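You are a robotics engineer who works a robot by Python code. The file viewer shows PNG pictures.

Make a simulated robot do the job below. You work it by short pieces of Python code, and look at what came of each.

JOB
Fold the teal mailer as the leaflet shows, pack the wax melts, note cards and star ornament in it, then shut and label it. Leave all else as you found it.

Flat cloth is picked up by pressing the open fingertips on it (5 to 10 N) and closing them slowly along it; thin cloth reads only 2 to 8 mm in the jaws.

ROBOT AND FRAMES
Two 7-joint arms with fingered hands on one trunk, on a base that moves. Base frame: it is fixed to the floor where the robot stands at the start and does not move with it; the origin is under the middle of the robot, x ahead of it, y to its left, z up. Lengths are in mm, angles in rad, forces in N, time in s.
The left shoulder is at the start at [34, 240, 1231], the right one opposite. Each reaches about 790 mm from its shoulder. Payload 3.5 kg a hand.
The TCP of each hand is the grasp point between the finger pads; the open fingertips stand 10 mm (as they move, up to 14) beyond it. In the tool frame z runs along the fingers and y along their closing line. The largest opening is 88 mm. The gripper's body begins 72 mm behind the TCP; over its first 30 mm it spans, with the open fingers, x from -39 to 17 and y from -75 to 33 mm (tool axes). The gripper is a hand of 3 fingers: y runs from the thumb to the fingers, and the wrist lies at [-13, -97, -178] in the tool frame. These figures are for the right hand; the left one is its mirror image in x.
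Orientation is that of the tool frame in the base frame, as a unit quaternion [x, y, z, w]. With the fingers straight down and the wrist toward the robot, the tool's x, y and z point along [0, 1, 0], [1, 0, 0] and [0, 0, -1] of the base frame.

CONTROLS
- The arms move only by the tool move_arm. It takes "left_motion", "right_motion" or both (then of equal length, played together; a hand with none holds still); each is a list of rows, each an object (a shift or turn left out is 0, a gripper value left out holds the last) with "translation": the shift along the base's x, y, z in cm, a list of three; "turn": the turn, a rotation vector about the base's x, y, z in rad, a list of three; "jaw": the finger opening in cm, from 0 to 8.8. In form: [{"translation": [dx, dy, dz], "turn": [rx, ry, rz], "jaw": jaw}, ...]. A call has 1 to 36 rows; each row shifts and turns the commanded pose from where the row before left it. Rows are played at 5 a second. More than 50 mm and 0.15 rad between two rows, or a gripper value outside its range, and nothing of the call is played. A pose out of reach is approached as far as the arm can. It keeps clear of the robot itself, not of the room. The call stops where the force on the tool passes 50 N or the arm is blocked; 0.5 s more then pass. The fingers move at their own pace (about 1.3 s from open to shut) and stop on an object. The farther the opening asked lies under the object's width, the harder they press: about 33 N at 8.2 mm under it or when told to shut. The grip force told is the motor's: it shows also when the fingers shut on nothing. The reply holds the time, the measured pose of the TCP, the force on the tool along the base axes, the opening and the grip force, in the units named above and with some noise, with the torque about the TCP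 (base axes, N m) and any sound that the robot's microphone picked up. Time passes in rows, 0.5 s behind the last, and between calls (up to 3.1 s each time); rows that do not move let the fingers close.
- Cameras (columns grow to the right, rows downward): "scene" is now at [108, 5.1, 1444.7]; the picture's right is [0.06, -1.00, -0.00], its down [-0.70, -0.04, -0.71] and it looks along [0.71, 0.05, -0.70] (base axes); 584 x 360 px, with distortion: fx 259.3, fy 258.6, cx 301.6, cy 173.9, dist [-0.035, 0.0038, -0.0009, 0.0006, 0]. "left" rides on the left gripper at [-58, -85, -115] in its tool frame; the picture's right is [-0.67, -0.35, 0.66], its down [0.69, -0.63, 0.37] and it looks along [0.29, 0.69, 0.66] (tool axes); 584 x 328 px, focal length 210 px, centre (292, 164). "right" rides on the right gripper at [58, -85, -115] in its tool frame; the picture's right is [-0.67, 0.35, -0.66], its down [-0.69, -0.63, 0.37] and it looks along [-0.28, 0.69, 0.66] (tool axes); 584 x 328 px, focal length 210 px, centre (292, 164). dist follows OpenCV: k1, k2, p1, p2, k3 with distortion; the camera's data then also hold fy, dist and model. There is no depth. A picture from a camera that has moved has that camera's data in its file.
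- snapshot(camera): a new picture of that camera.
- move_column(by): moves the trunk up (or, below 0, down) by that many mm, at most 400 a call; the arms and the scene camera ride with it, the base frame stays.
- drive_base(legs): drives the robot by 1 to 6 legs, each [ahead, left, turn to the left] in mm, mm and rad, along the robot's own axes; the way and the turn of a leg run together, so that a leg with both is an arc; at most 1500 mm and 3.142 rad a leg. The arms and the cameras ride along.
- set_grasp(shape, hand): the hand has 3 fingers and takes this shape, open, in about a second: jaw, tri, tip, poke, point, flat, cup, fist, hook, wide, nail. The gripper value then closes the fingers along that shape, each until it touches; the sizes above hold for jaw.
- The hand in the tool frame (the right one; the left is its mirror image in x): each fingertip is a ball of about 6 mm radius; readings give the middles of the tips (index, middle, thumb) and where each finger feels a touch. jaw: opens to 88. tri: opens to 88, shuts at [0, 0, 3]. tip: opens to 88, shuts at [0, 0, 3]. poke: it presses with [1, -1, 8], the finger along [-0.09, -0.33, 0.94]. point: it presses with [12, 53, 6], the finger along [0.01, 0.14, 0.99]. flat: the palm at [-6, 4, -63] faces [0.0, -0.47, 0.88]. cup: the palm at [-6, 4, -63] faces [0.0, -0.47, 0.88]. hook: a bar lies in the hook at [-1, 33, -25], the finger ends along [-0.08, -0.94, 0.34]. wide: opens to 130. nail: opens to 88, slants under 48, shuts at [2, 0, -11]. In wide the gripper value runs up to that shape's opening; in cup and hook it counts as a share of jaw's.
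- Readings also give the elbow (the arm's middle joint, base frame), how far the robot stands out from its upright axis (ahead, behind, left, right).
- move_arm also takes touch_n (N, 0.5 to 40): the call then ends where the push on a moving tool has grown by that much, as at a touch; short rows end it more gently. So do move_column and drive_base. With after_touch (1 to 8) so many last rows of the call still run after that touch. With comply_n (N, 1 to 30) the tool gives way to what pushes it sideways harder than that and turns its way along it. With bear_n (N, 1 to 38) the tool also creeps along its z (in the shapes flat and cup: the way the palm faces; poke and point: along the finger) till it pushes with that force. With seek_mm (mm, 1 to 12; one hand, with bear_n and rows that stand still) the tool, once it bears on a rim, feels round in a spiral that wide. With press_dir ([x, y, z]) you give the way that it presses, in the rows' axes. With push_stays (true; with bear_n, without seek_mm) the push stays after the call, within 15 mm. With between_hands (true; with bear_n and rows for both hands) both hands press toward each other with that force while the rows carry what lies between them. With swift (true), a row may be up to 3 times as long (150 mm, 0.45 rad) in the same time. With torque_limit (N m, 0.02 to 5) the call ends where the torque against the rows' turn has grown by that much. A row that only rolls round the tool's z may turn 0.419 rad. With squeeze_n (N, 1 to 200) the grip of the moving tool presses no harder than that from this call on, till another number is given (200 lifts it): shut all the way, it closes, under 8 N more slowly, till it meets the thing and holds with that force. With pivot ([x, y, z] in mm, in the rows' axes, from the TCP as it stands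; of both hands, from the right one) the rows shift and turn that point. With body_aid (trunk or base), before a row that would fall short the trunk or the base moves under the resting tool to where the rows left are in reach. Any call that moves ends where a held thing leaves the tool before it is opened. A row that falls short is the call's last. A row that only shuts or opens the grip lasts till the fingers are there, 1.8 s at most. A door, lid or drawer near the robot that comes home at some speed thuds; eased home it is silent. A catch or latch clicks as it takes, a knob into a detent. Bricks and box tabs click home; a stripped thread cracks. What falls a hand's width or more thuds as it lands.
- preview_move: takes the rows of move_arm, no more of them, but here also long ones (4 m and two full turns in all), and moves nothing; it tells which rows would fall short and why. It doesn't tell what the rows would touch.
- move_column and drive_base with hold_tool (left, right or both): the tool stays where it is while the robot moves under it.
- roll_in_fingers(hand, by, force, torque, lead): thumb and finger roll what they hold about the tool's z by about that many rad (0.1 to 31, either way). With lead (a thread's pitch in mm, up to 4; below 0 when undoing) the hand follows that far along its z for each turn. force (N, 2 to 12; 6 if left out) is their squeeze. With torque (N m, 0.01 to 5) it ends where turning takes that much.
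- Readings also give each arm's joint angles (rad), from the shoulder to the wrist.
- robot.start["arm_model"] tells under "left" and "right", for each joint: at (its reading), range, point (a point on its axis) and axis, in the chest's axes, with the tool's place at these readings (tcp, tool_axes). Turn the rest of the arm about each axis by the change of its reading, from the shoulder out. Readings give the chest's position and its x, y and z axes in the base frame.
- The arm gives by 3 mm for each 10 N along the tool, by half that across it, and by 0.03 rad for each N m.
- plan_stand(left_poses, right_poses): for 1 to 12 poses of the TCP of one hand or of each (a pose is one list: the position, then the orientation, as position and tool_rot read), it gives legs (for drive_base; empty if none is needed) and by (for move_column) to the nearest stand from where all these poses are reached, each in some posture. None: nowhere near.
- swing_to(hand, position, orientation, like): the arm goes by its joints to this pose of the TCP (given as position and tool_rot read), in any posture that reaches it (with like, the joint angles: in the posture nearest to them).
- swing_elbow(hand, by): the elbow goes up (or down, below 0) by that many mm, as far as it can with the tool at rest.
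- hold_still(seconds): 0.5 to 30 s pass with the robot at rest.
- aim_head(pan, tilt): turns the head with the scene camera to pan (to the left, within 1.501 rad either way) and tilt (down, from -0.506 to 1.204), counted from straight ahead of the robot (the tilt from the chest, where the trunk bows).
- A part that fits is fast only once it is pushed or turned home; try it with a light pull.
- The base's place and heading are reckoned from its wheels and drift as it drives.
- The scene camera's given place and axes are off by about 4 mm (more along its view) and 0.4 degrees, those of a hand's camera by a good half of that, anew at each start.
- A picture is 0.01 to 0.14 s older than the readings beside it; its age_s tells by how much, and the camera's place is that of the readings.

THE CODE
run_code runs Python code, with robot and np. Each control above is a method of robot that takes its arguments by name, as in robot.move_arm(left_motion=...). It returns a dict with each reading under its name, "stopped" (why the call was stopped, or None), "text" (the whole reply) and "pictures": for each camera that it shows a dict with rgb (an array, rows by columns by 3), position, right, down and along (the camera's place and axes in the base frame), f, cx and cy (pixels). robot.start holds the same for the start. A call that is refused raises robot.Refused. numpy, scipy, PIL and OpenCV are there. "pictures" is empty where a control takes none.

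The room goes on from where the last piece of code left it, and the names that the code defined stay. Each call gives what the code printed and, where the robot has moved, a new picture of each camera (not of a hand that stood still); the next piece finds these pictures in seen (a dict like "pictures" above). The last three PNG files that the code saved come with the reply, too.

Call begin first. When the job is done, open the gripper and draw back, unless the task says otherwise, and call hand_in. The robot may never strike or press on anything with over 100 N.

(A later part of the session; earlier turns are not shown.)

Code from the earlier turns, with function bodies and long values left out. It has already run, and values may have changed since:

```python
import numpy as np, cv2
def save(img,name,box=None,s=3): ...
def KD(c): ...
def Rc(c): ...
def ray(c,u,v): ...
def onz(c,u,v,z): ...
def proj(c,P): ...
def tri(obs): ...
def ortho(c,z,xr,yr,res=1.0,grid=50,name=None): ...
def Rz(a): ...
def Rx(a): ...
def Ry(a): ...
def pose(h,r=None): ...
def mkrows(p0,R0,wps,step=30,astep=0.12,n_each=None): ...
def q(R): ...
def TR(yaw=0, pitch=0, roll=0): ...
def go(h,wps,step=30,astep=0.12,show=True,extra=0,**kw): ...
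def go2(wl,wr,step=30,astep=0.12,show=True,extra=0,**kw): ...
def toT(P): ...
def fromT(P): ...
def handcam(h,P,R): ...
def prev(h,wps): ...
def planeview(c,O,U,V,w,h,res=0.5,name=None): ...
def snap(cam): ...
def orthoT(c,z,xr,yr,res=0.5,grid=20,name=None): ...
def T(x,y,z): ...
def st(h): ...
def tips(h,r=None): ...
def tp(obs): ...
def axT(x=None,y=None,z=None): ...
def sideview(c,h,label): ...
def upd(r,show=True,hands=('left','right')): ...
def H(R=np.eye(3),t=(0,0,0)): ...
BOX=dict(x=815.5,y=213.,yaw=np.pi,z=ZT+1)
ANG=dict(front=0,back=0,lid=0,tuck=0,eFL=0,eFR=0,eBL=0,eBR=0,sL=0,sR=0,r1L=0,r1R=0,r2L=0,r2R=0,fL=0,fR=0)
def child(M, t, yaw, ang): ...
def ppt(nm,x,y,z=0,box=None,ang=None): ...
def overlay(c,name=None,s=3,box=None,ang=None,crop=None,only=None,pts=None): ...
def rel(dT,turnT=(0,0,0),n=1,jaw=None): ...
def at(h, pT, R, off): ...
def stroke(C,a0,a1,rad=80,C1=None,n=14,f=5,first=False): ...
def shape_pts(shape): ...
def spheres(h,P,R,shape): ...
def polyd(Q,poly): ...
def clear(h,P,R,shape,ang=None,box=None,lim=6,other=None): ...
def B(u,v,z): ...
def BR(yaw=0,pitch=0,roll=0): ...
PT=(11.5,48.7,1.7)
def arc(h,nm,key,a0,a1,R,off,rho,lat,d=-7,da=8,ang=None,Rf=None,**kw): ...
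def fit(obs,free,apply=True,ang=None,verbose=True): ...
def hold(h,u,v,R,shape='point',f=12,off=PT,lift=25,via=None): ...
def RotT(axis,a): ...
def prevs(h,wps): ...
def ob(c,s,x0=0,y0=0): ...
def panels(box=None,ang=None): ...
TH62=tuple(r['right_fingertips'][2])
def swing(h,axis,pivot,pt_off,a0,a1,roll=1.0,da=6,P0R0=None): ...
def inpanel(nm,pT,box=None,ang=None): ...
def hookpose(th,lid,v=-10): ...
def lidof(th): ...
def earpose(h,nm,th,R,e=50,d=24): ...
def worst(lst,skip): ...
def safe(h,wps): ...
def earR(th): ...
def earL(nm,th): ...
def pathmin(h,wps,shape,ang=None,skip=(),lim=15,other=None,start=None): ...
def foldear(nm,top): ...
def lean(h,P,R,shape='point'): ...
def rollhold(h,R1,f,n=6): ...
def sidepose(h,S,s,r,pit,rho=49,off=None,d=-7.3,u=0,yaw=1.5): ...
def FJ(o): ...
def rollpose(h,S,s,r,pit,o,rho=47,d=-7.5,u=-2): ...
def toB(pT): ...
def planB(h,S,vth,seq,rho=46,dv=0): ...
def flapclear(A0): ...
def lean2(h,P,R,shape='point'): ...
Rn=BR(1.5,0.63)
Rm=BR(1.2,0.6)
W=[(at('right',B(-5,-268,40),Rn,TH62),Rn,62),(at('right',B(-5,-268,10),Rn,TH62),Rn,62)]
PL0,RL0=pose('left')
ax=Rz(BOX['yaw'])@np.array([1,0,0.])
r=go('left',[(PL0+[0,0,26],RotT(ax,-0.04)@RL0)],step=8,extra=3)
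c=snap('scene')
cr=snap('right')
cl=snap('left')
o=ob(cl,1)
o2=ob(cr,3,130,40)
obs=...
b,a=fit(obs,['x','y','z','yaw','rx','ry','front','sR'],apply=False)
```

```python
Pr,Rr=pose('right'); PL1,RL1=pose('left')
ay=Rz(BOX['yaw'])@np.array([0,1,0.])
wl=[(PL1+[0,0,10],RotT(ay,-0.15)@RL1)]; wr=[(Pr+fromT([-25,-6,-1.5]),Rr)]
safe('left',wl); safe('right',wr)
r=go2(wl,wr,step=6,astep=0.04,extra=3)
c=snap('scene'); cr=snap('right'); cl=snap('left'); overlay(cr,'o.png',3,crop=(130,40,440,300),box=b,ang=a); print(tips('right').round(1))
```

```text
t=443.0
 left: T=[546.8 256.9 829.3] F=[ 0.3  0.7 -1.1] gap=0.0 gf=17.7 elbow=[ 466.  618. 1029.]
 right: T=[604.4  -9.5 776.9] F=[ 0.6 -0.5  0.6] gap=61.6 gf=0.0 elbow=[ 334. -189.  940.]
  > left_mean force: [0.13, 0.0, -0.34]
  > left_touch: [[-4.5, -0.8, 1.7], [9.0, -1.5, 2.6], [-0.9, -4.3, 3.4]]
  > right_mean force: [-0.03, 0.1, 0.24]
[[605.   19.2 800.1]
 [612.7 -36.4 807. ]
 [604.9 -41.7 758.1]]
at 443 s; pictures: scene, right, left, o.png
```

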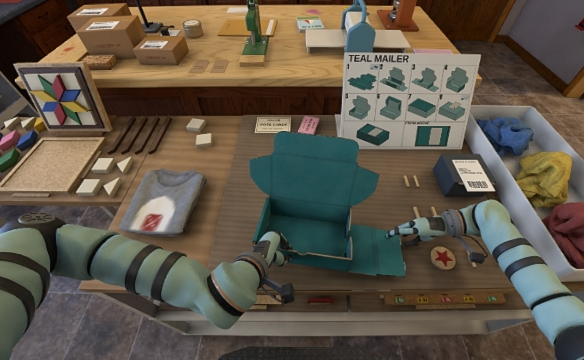

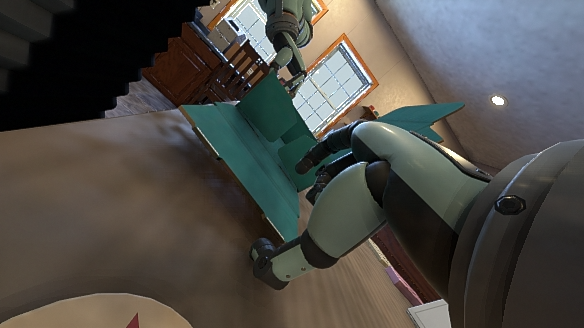

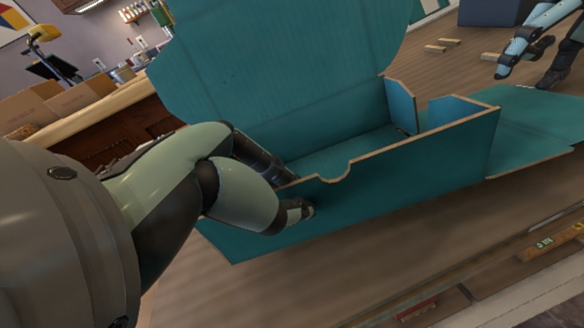

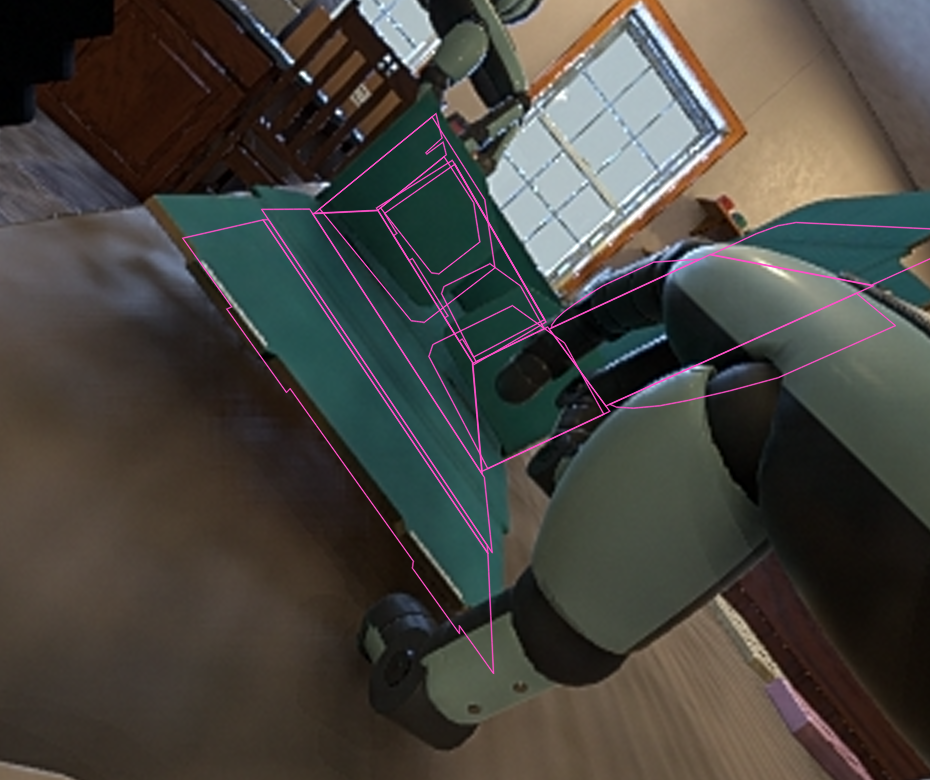

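```python
o=ob(cl,1); o2=ob(cr,3,130,40)
obs=[o('front',(63.5,103.5),500,108),o('front',(63.5,11),350,161),o('front',(63.5,-11),319,176),o('sR',(65,-69),574,148),o('back',(64.5,-103.5),384,76),o('front',(0,-103.5),232,264),
 o2('r2R',(61.5,-62.5),150,198),o2('r2R',(64.5,-46),190,263),o2('r2R',(64.5,-25),268,355),o2('r2R',(64.5,25),402,532),o2('r2R',(64.5,46),462,605),o2('sR',(65,69),507,530),o2('sR',(65,-69),255,187),o2('front',(63.5,103.5),433,85)]
b,a=fit(obs,['x','y','z','yaw','rx','ry','front','sR'],apply=False)
for y in (-62,-30,0,30,62): print(y,ppt('r2R',61.5,y,box=b,ang=a).round(1))
overlay(cr,'o.png',3,crop=(130,40,440,300),box=b,ang=a)
```

```text
{'x': 604.2, 'y': 221.4, 'z': 777.4, 'yaw': -0.119, 'rx': 2.3, 'ry': 8.5, 'front': 82.5, 'sR': 0.3} res [0.9 1.2 2.5 2.4 2.3 2.3 0.8 3.4 1.5 1.1 1.6 0.6 0.9 1.2]
-62 [513.8  -7.8 777.7]
-30 [545.2 -11.6 772.9]
0 [574.7 -15.1 768.5]
30 [604.2 -18.6 764. ]
62 [635.6 -22.3 759.3]
at 443 s; pictures: o.png
```

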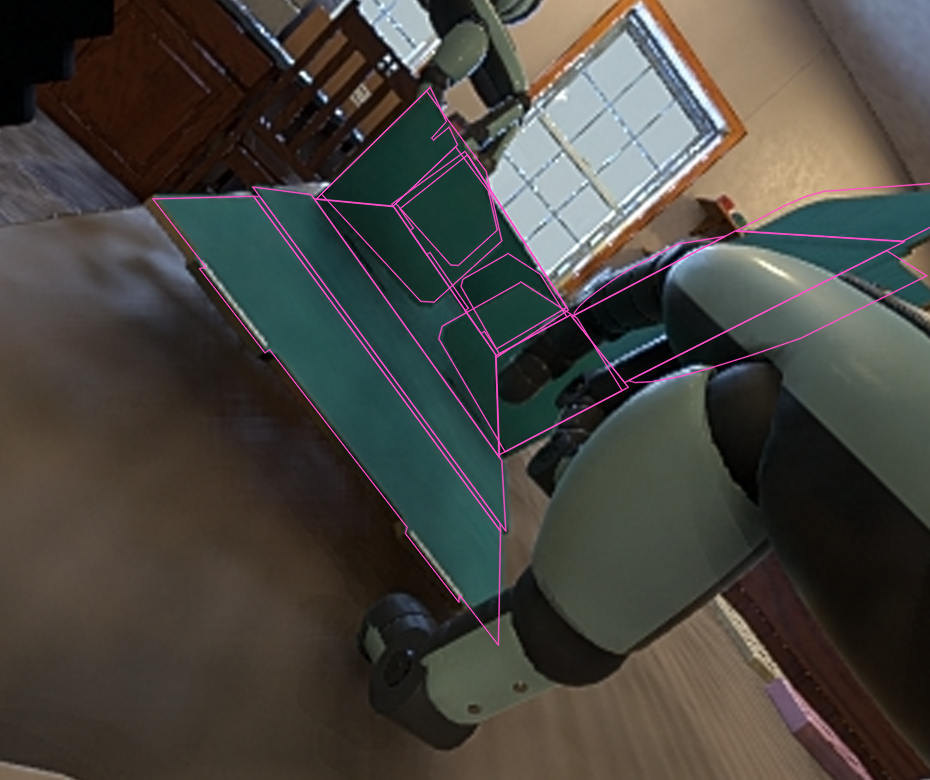

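```python
PL2,RL2=pose('left')
wl=[(PL2+[0,0,12],Rz(0.13)@RL2)]; safe('left',wl)
r=go('left',wl,step=4,astep=0.03,extra=2)
cr=snap('right'); c=snap('scene')
b2=dict(b); piv=toT(PL2)[:2]; d=np.array([b['x'],b['y']])-piv; d=(Rz(0.13)[:2,:2]@d); b2['x'],b2['y']=piv+d; b2['z']+=12; b2['yaw']+=0.13
for y in (-62,-30,0,30,62): print(y,ppt('r2R',61.5,y,box=b2,ang=a).round(1))
overlay(cr,'o.png',3,crop=(130,40,440,300),box=b2,ang=a)
```

```text
t=444.5
 left: T=[548.  257.1 842. ] F=[ 0.5 -0.5 -1. ] gap=0.0 gf=18.1 elbow=[444. 605. 996.]
  > left_mean force: [0.28, -0.45, -0.85]
  > left_touch: [[-5.1, -1.6, 2.0], [9.4, -0.2, 1.8], [-1.2, -3.5, 3.5]]
  > right_mean force: [-0.04, 0.53, -0.39]
-62 [548.4  -9.9 789.7]
-30 [580.1  -9.5 784.9]
0 [609.7  -9.2 780.5]
30 [639.4  -8.8 776. ]
62 [671.   -8.5 771.3]
at 445 s; pictures: scene, left, o.png
```

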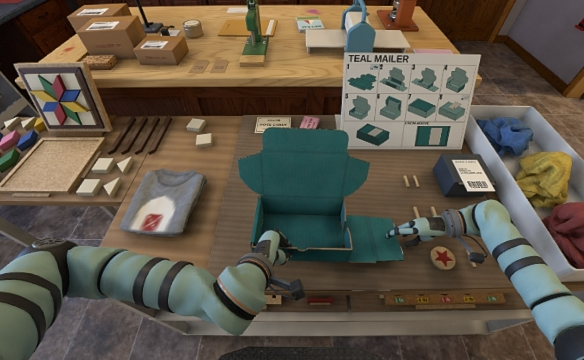

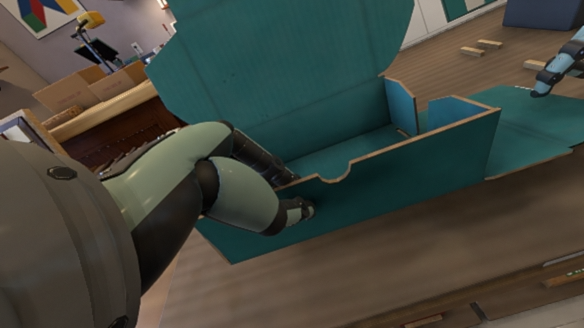

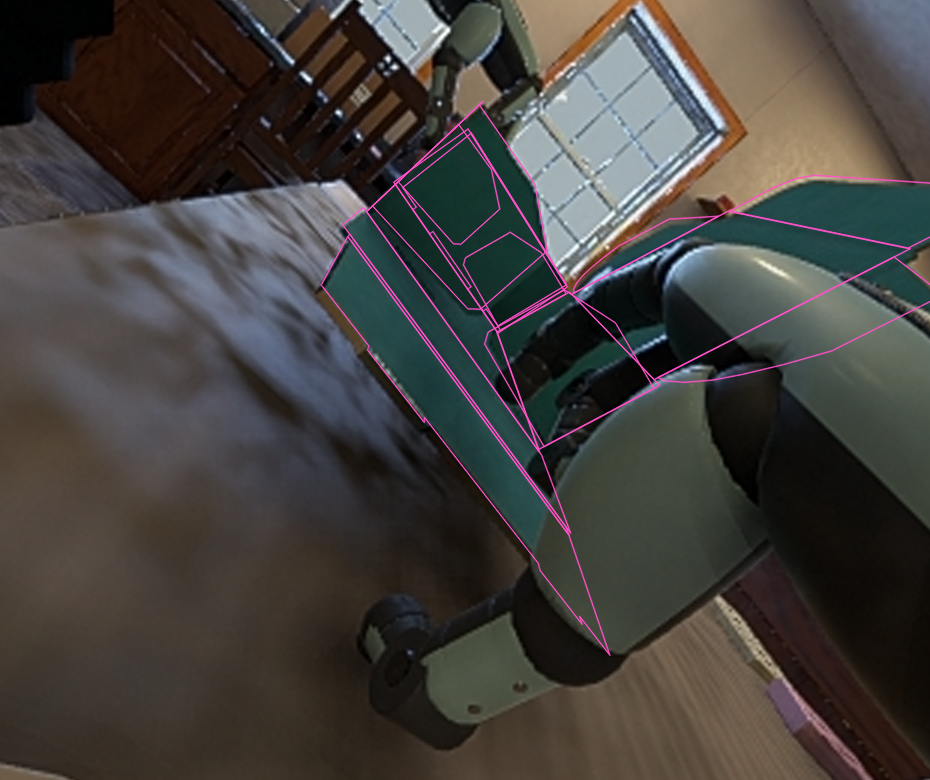

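```python
Pt=at('right',np.array([620,10,758.5]),Rn,TH62)
print(clear('right',Pt,Rn,('nail',62),a,b2,lim=12))
safe('right',[(Pt,Rn)]); r=go('right',[(Pt,Rn)],step=12)
r=go('left',[(PL2,Rz(0.08)@RL2),(PL1+[0,0,-6],Rz(0.04)@RL1),(PL0+[0,0,0.0],RL0)],step=5,astep=0.04,extra=3)
c=snap('scene'); cr=snap('right'); cl=snap('left')
A=dict(sR=5,r1R=2,r2R=2)
overlay(cl,'o.png',4,crop=(230,0,584,220),ang=A); overlay(cr,'o2.png',3,crop=(130,40,440,300),ang=A); print(np.array([toB(t) for t in tips('right')]).round(1))
```

```text
[('r2R', 'th1', 4.9), ('r2R', 'th2', -6.5), ('r2R', 'th3', 3.8), ('table', 'th2', 9.1), ('table', 'th3', 7.5)]
t=445.9
 right: T=[620.6  43.  779.9] F=[ 0.5 -2.  -0.5] gap=61.7 gf=0.0 elbow=[ 351. -166.  929.]
  > left_touch: [[-5.5, -0.9, 1.9], [9.5, -0.1, 2.5], [-0.6, -3.8, 2.9]]
  > right_touch: [-, -, [-2.6, -39.4, -25.0]]
t=449.2
 left: T=[544.7 257.2 793.6] F=[0.8 4.4 0.2] gap=0.0 gf=18.2 elbow=[ 451.  617. 1011.]
  > left_mean force: [0.29, 4.27, 1.32]
  > left_touch: [[-4.2, -2.3, 2.6], [8.9, -0.7, 3.7], [-1.9, -3.8, 2.2]]
  > right_mean force: [0.57, -3.95, 0.45]
  > right_touch: [-, -, [-2.1, -38.0, -27.5]]
[[  -6.6 -160.3   54.6]
 [  -2.5 -216.3   61.4]
 [ -10.7 -220.5   11.3]]
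at 449 s; pictures: scene, right, left, o.png, o2.png
```

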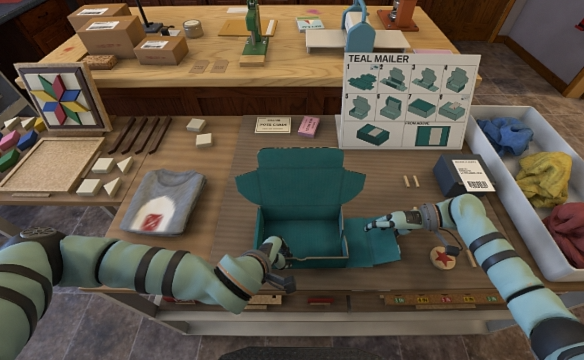

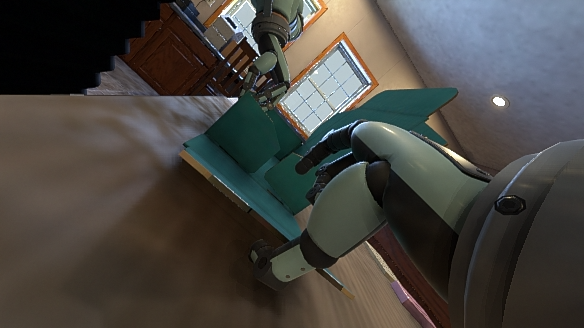

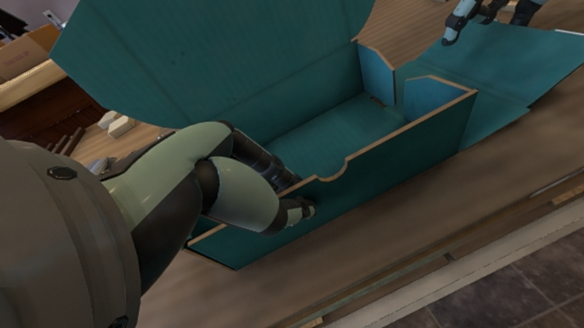

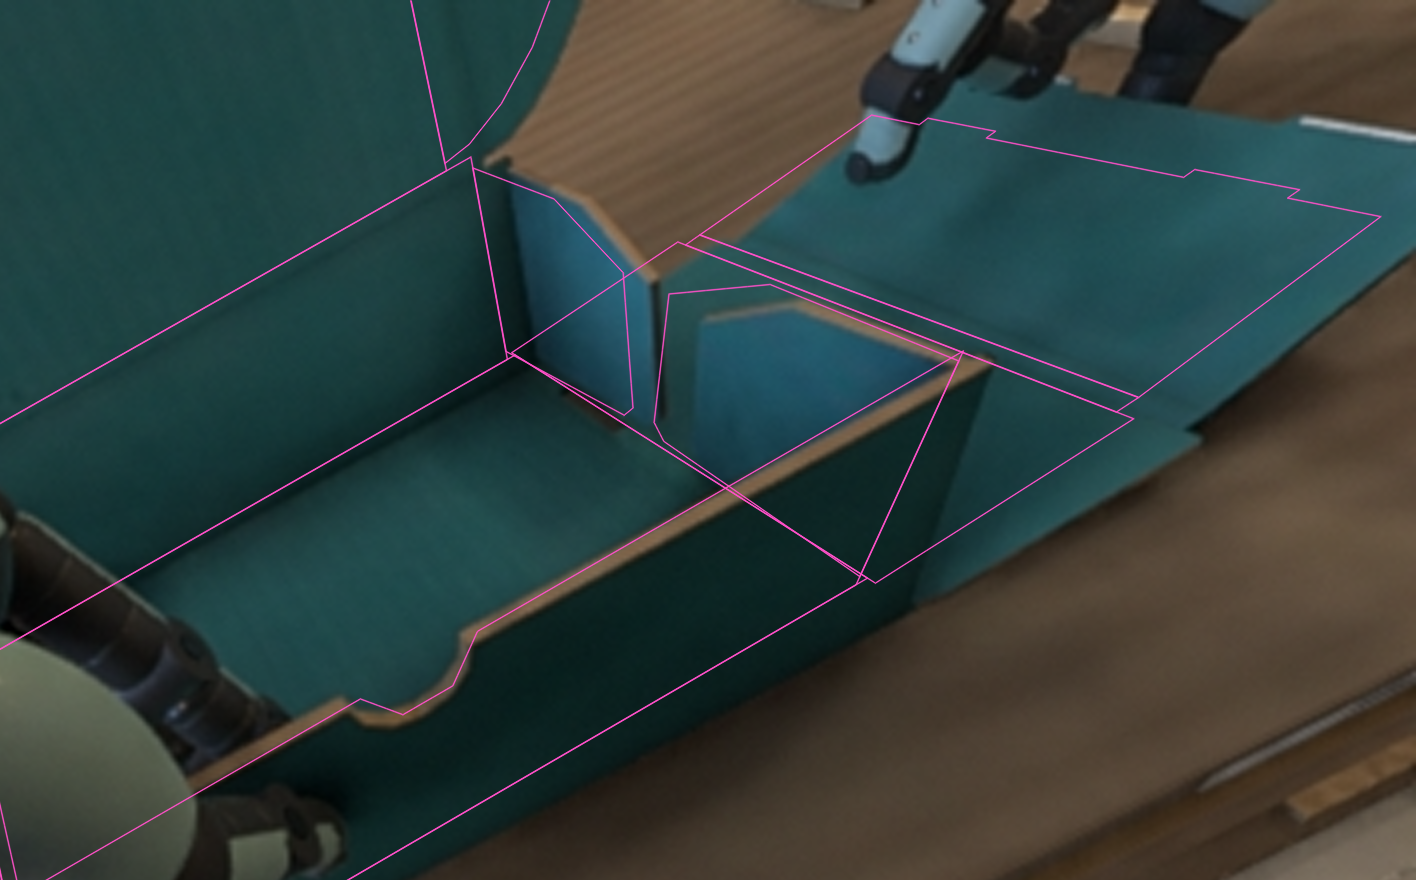

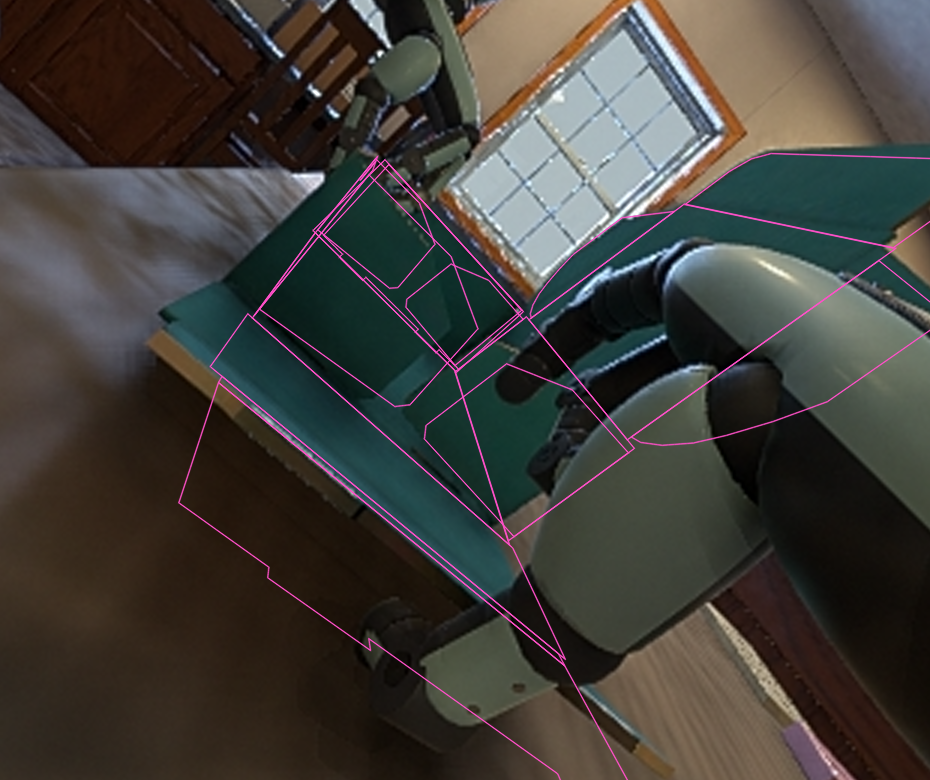

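```python
r=upd(robot.move_arm(right_motion=rel([0,-7,0],n=2)+[{}]*3))
c=snap('scene'); cr=snap('right'); cl=snap('left')
overlay(cl,'o.png',4,crop=(230,0,584,220),ang=A); overlay(cr,'o2.png',3,crop=(130,40,440,300),ang=A); print(np.array([toB(t) for t in tips('right')]).round(1))
```

```text
t=450.3
 left: T=[545.5 256.5 793.6] F=[0.3 1.2 0.5] gap=0.0 gf=18.4 elbow=[ 452.  618. 1011.]
 right: T=[618.9  35.4 778.8] F=[ 0.2 -0.7 -0.3] gap=62.4 gf=0.1 elbow=[ 349. -167.  933.]
  > left_mean force: [-0.2, 0.92, 0.65]
  > left_touch: [[-5.1, -1.3, 3.1], [9.0, -0.5, 3.0], [-1.2, -3.9, 2.1]]
  > right_mean force: [-0.04, -0.63, -0.05]
  > right_touch: [-, -, [-1.7, -38.1, -23.8]]
[[  -8.7 -167.5   53.2]
 [  -4.7 -223.6   59.7]
 [ -13.9 -227.1    9.9]]
at 450 s; pictures: scene, right, o.png, o2.png
```

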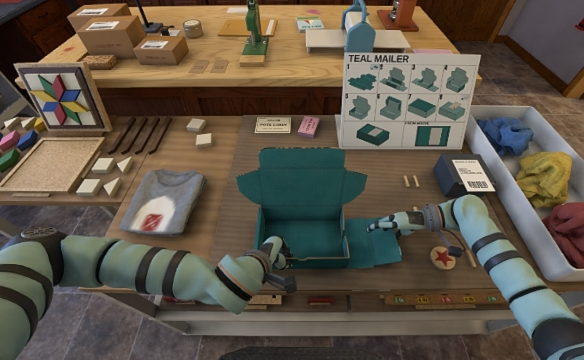

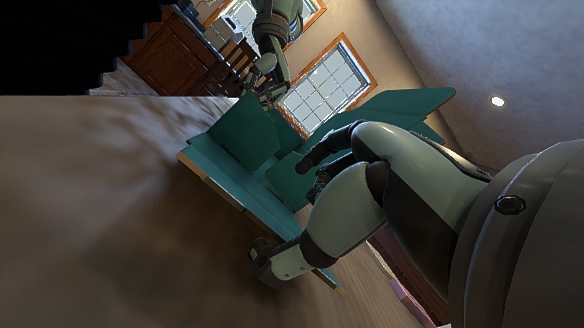

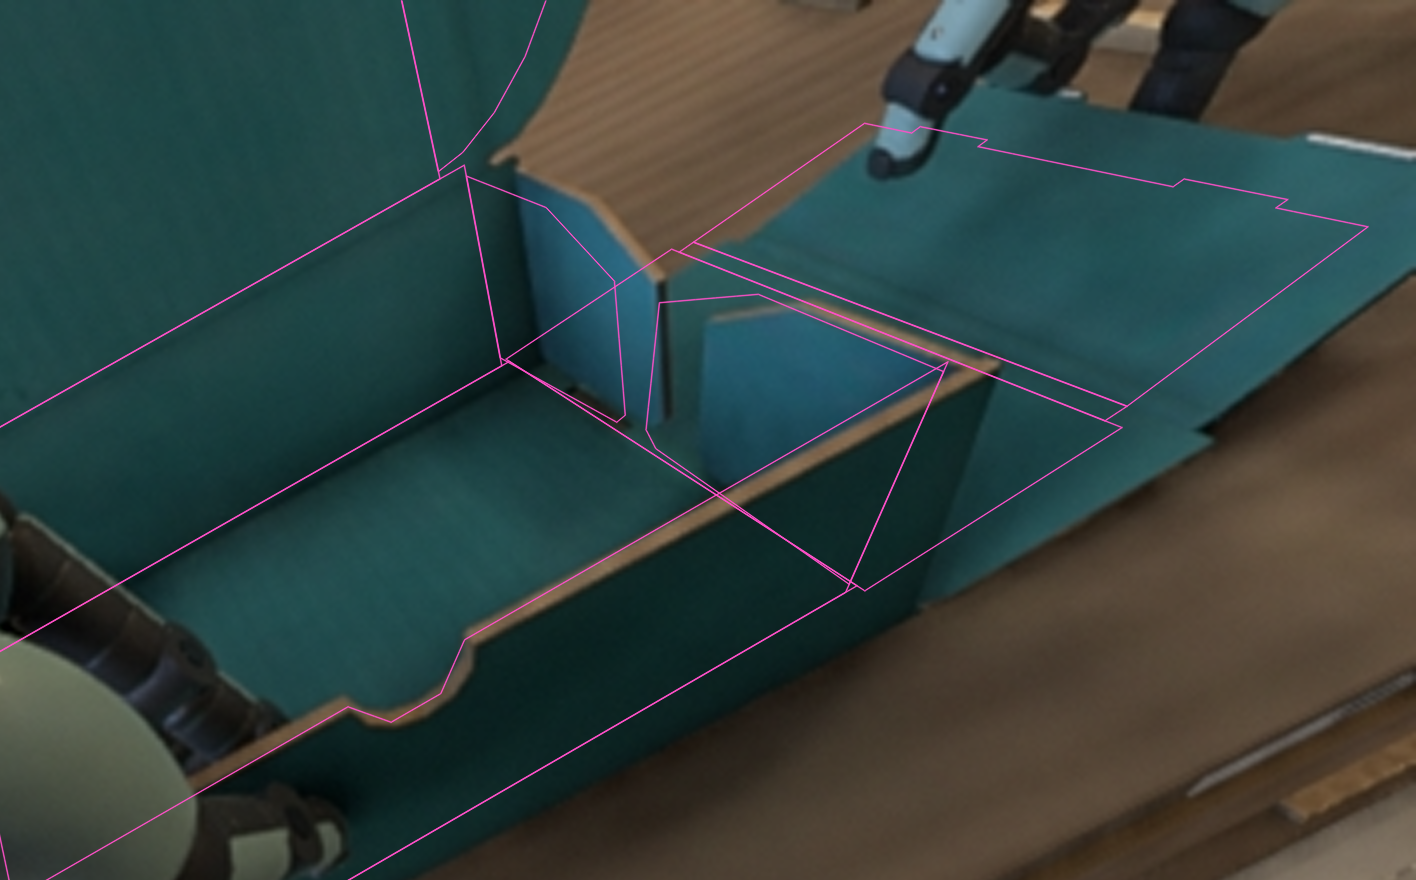

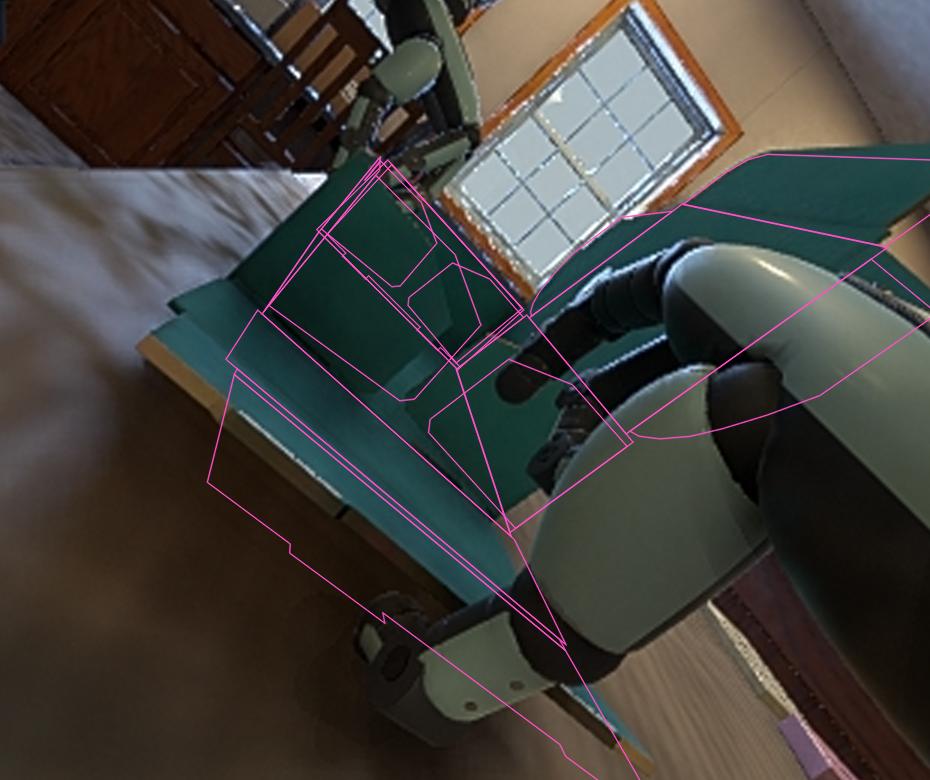

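```python
o=ob(cl,4,230,0); o2=ob(cr,3,130,40)
obs=[o('front',(63.5,103.5),996,365),o('front',(63.5,11),470,636),o('front',(63.5,-11),345,703),o('sR',(65,-69),1213,438),o('back',(64.5,-103.5),512,160),o('eBR',(63,45.5),660,277),o('r2R',(64.5,-25),1308,136),o('front',(0,103.5),920,606),o('sR',(65,69),720,243),
 o2('r2R',(61.5,-62.5),142,347),o2('r2R',(64.5,-25),338,508),o2('sR',(65,-69),168,303),o2('front',(63.5,103.5),365,150),o2('r2R',(61.5,62.5),650,768)]
b,a=fit(obs,['x','y','z','yaw','rx','ry','front','sR','r2R'],apply=False)
overlay(cr,'o2.png',3,crop=(130,40,440,300),box=b,ang=a); overlay(cl,'o.png',2,box=b,ang=a); overlay(c,'o1.png',4,crop=(210,120,460,300),box=b,ang=a)
```

```text
{'x': 608.6, 'y': 228.3, 'z': 752.9, 'yaw': 0.016, 'rx': 0.0, 'ry': -0.1, 'front': 90.6, 'sR': 4.7, 'r2R': 11.8} res [0.9 0.6 0.7 4.5 1.4 2.3 4.1 5.5 2.  1.  1.4 2.2 2.1 1.2]
at 450 s; pictures: o2.png, o.png, o1.png
```

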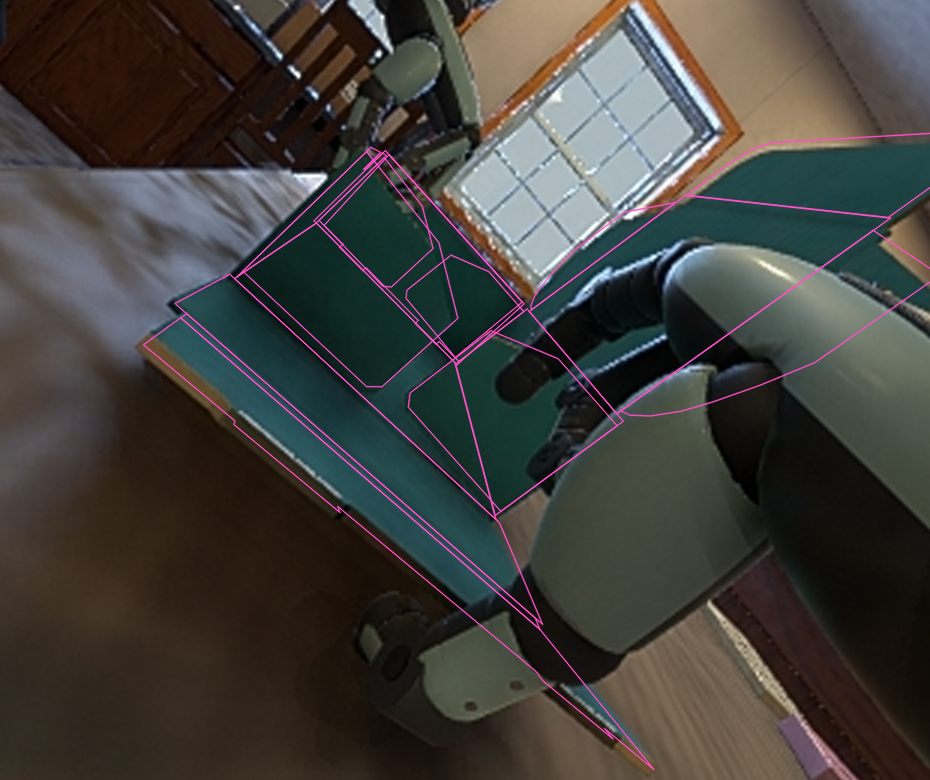

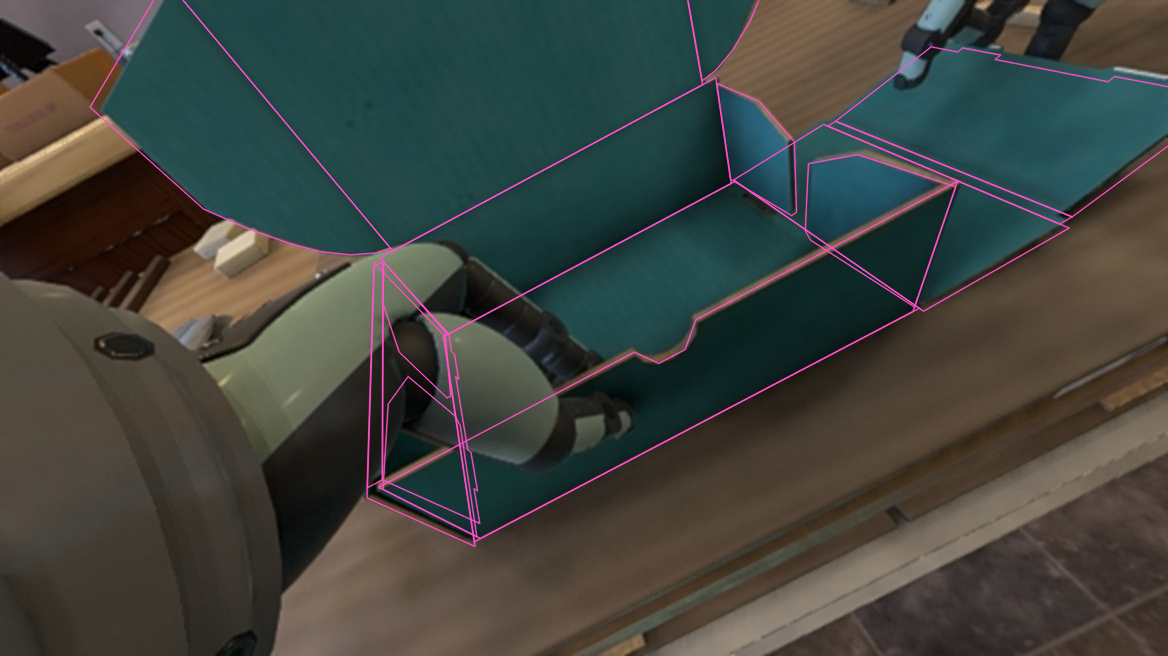

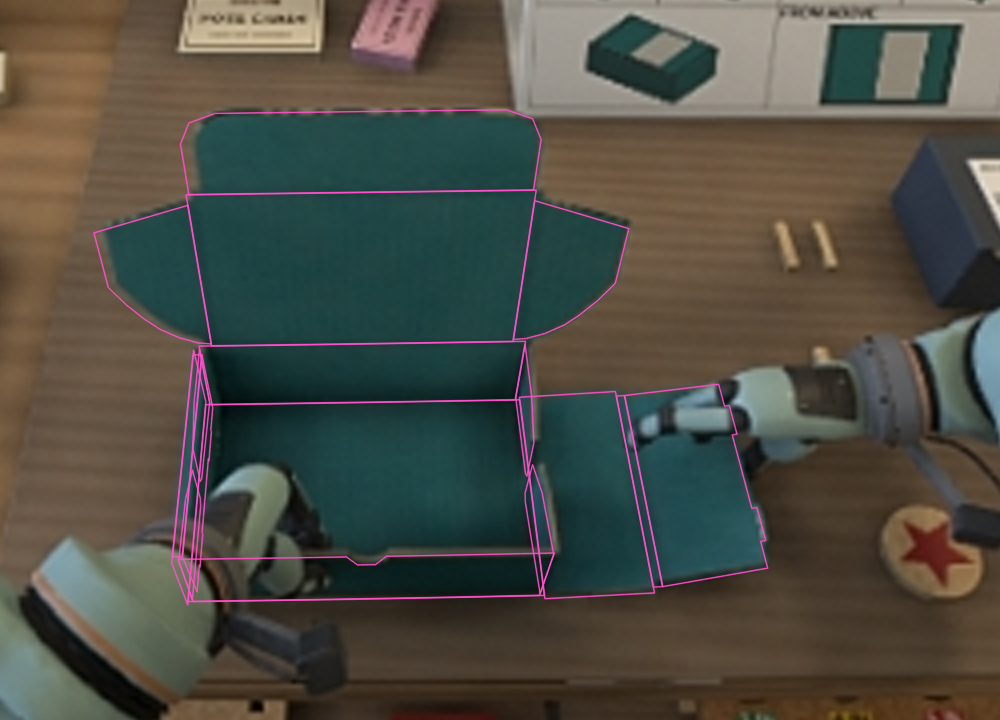

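```python
BOX.update(x=b['x'],y=b['y'],yaw=b['yaw']); ANG.update(front=86,sR=5,r2R=12)
r=upd(robot.move_arm(left_motion=[{'jaw':4.0}]+[{}]*2),False)
PL,RL=pose('left')
W=[(PL+fromT([0,15,55]),RL,40),(T(*B(-40,50,125)),BR(-0.7,-0.1,-0.2),40)]
safe('left',W); print(pathmin('left',W,('jaw',40))); go('left',W)
upd(robot.set_grasp(shape='point',hand='left'),False)
RH=BR(-1.2,-0.2,-0.1)
Ph=at('left',B(15,10,8),RH,PT)
W=[(Ph+[0,0,80],RH),(Ph+[0,0,25],RH),(Ph,RH)]
safe('left',W); print(pathmin('left',W,'point',other=('right',*pose('right'),('nail',62))))
c=snap('scene'); overlay(c,'o1.png',4,crop=(210,120,460,300))
```

```text
{'front': ('th3', 10.7, 0)}
t=454.5
 left: T=[567.3 278.6 873.3] F=[-0.6  0.7 -0.3] gap=39.7 gf=0.0 elbow=[ 499.  633. 1158.]
{'base': ('idx3', -0.0, 2), 'table': ('idx3', 2.0, 2)}
at 456 s; pictures: scene, left, o1.png
```

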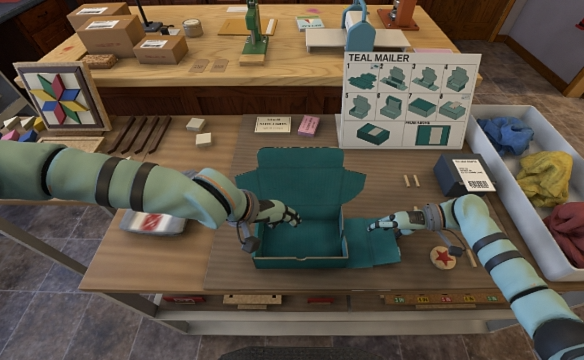

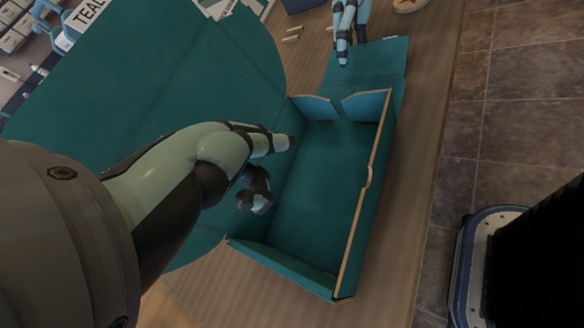

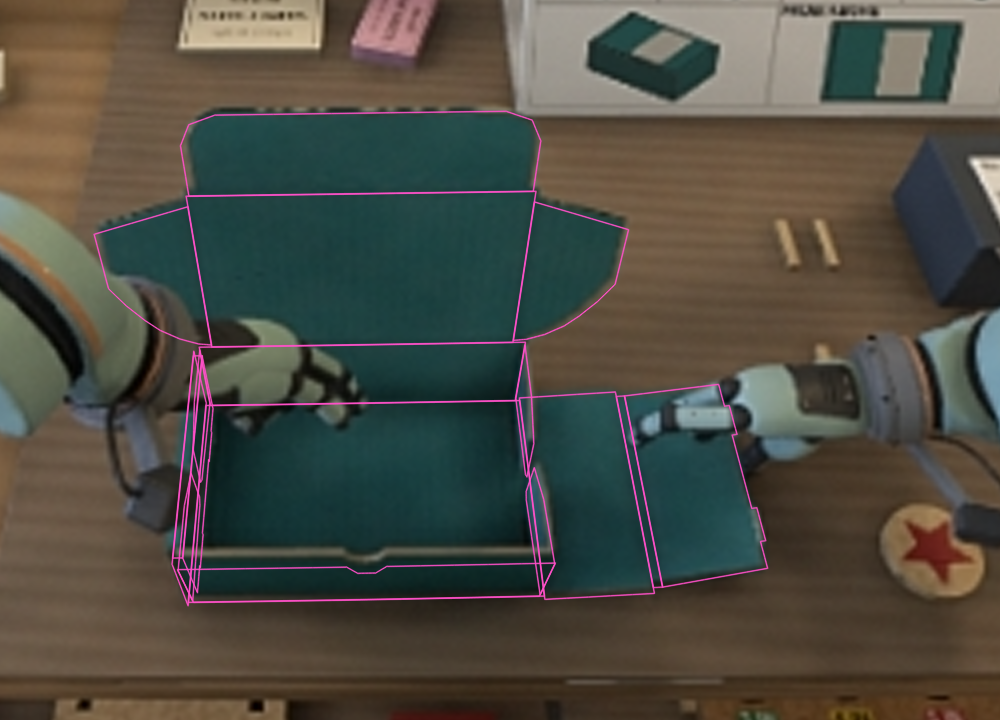

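```python
go('left',[(Ph+[0,0,80],RH)],show=False)
r=hold('left',15,10,RH,f=13,lift=20)
c=snap('scene'); cl=snap('left'); cr=snap('right')
ANG['front']=90
overlay(c,'o1.png',4,crop=(210,120,460,300)); overlay(cl,'o.png',3,crop=(200,0,584,328)); overlay(cr,'o2.png',3,crop=(130,40,440,300))
```

```text
t=461.8
 left: T=[618.3 286.3 765.3] F=[-1.3  3.1 12.4] gap=80.6 gf=0.0 elbow=[ 523.  576. 1116.]
  > left_mean force: [0.13, 3.21, 10.35]
  > left_still pressing with: 13
  > left_touch: [[-7.3, 55.9, 4.6], -, -]
  > right_mean force: [0.14, -0.15, -0.23]
  > right_touch: [-, -, [-1.4, -39.9, -18.0]]
at 462 s; pictures: scene, left, o1.png, o.png, o2.png
```

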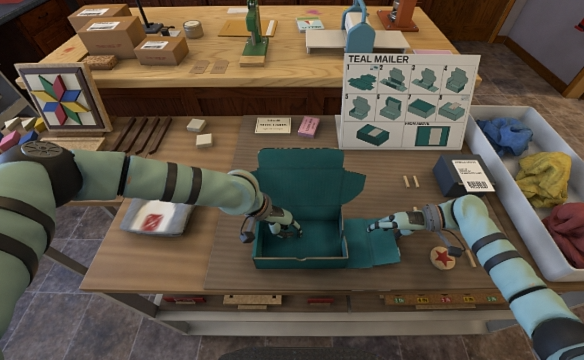

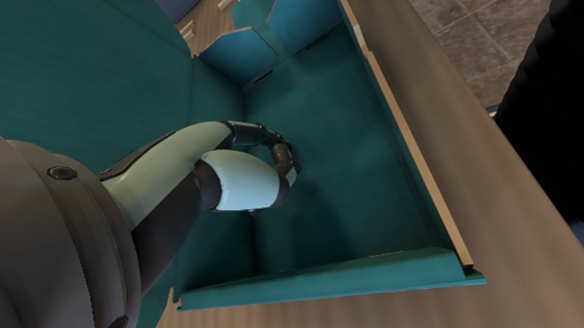

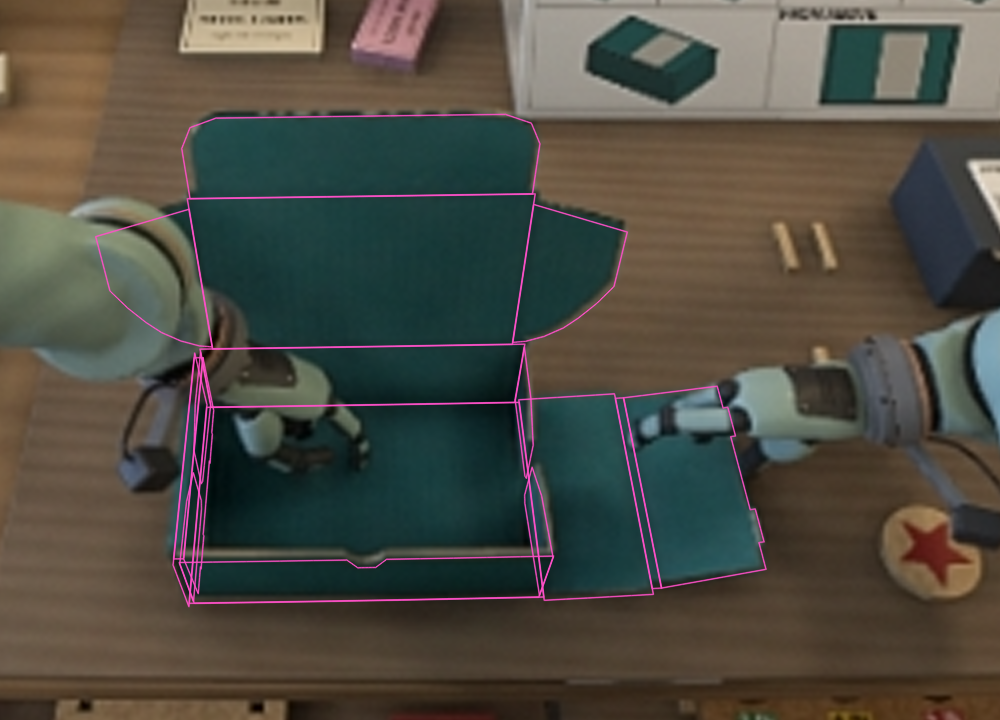

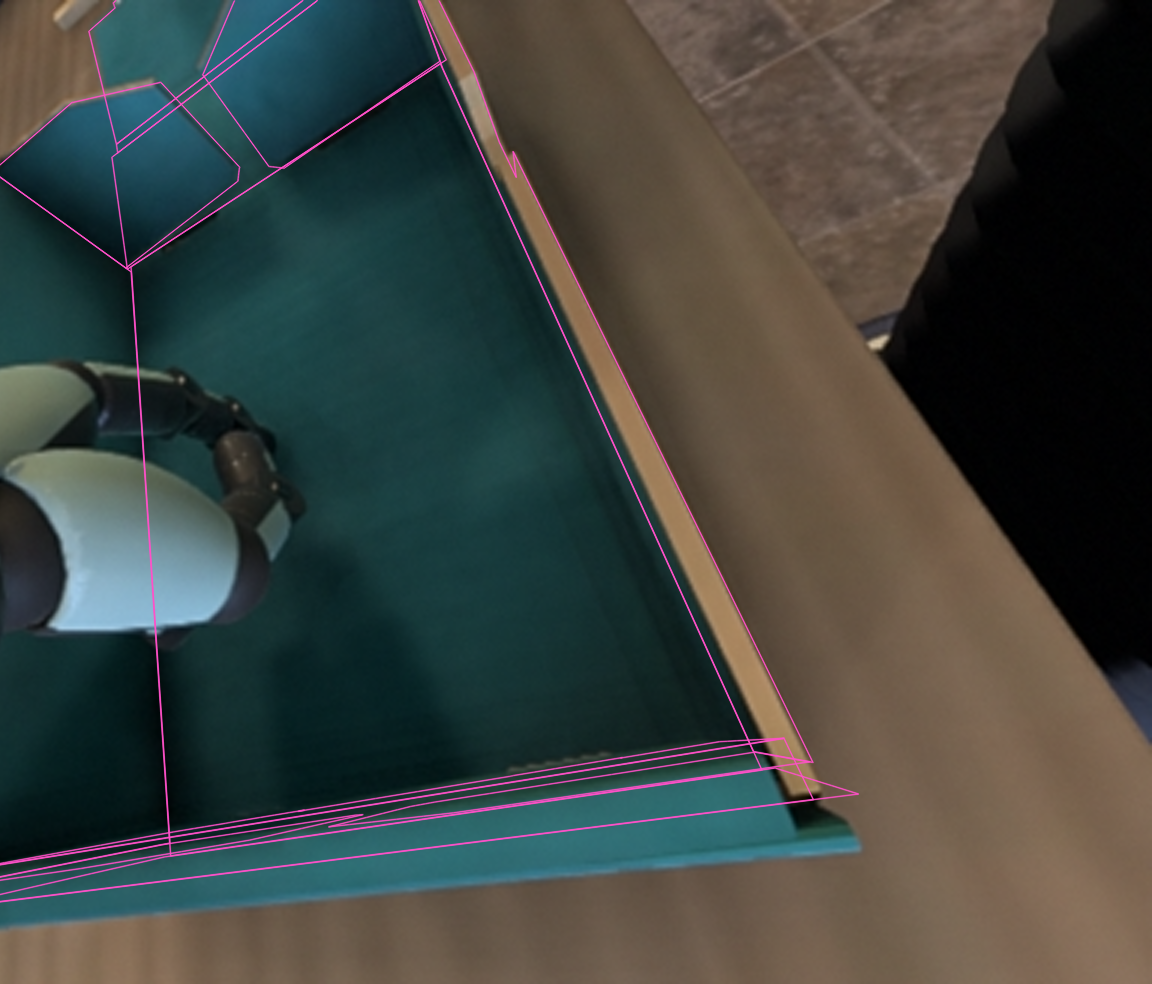

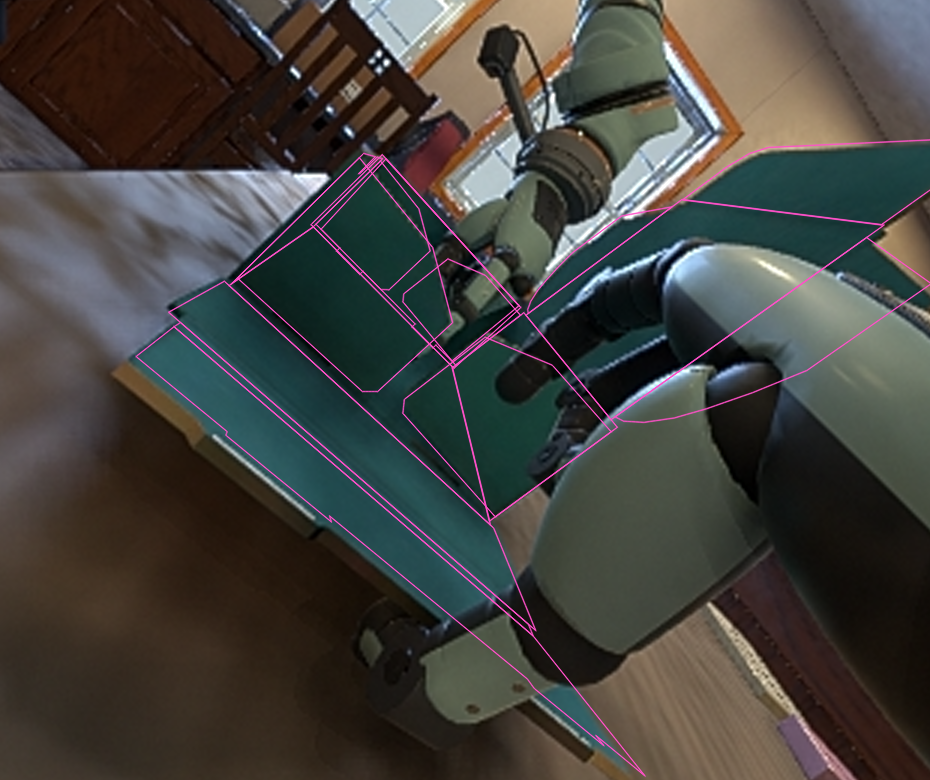

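```python
ANG.update(sR=4,r1R=3,r2R=3,fR=3,sL=88,r2L=92)
print(np.array([toB(t) for t in tips('right')]).round(1))
seq=[(9,6,.63),(14,9,.62),(20,13,.6),(27,15,.56),(34,16,.52),(41,17,.47),(48,17,.42),(55,17,.36),(62,18,.3),(69,18,.24),(76,18,.18),(82,18,.13),(88,18,.09),(90,24,.07),(90,32,.05)]
oth=('left',*pose('left'),'point')
WS=[]
for s,r_,p in seq:
    (P,R),A=sidepose('right','R',s,r_,p,u=0)
    WS.append((P,R,62)); print(s,r_,toB(toT(P+R@np.array(TH62))).round(1),clear('right',P,R,('nail',62),A,lim=3,other=oth))
print(prevs('right',WS))
```

```text
[[   8.1 -163.9   54.4]
 [  14.6 -219.7   60.9]
 [   6.6 -224.4   10.9]]
9 6 [  -0.  -225.3   17.9] [('r2R', 'th2', -0.9), ('r2R', 'th3', -3.8)]
14 9 [  -0.  -222.7   30.9] [('r2R', 'th2', 0.9), ('r2R', 'th3', -2.8)]
20 13 [  -0.  -217.6   46.3] [('r2R', 'th3', -2.3)]
27 15 [  -0.  -210.2   61. ] [('r2R', 'th3', -1.8)]
34 16 [  -0.  -201.6   73.9] [('r2R', 'th3', -1.5)]
41 17 [  -0.  -191.3   85.5] [('r2R', 'th3', -1.1)]
48 17 [  -0.  -180.4   95.2] [('r2R', 'th3', -0.8)]
55 17 [  -0.  -168.3  103.5] [('r2R', 'th3', -0.5)]
62 18 [  -0.  -154.5  110.6] [('r2R', 'th3', -0.2)]
69 18 [  -0.  -140.8  115.6] [('r2R', 'th3', 0.1)]
76 18 [  -0.  -126.6  118.9] [('r2R', 'th3', 0.3)]
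82 18 [  -0.  -114.1  120.4] [('r2R', 'th3', 0.6)]
88 18 [  -0.  -101.6  120.5] [('r2R', 'th3', 0.9)]
90 24 [ -0.  -92.1 119.1] [('r2R', 'th3', 1.4)]
90 32 [ -0.  -85.2 116.7] [('r2R', 'th3', 1.9)]
every row is in reach
at 462 s; pictures: scene
```

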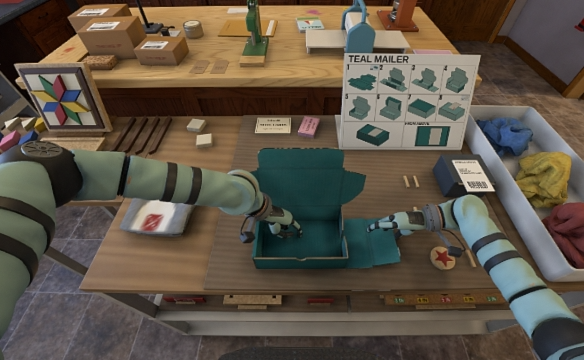

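```python
r=go('right',WS[:8],step=12,astep=0.08,extra=2)
c=snap('scene'); cr=snap('right')
A=dict(sR=55,r1R=8.5,r2R=8.5)
overlay(c,'o1.png',4,crop=(210,120,460,300),ang=A); overlay(cr,'o2.png',2,ang=A)
```

```text
> left_still pressing with: 13
t=466.3
 right: T=[613.6  95.6 863.6] F=[-0.7 -0.2 -1. ] gap=61.7 gf=0.2 elbow=[ 367. -191.  963.]
  > left_mean force: [-1.19, 5.17, 13.32]
  > left_still pressing with: 13
  > left_touch: [[-9.4, 57.4, 4.6], -, -]
  > right_mean force: [0.17, -0.44, -0.43]
  > right_touch: [-, -, [2.0, -31.7, -3.1]]
at 466 s; pictures: scene, right, o1.png, o2.png
```

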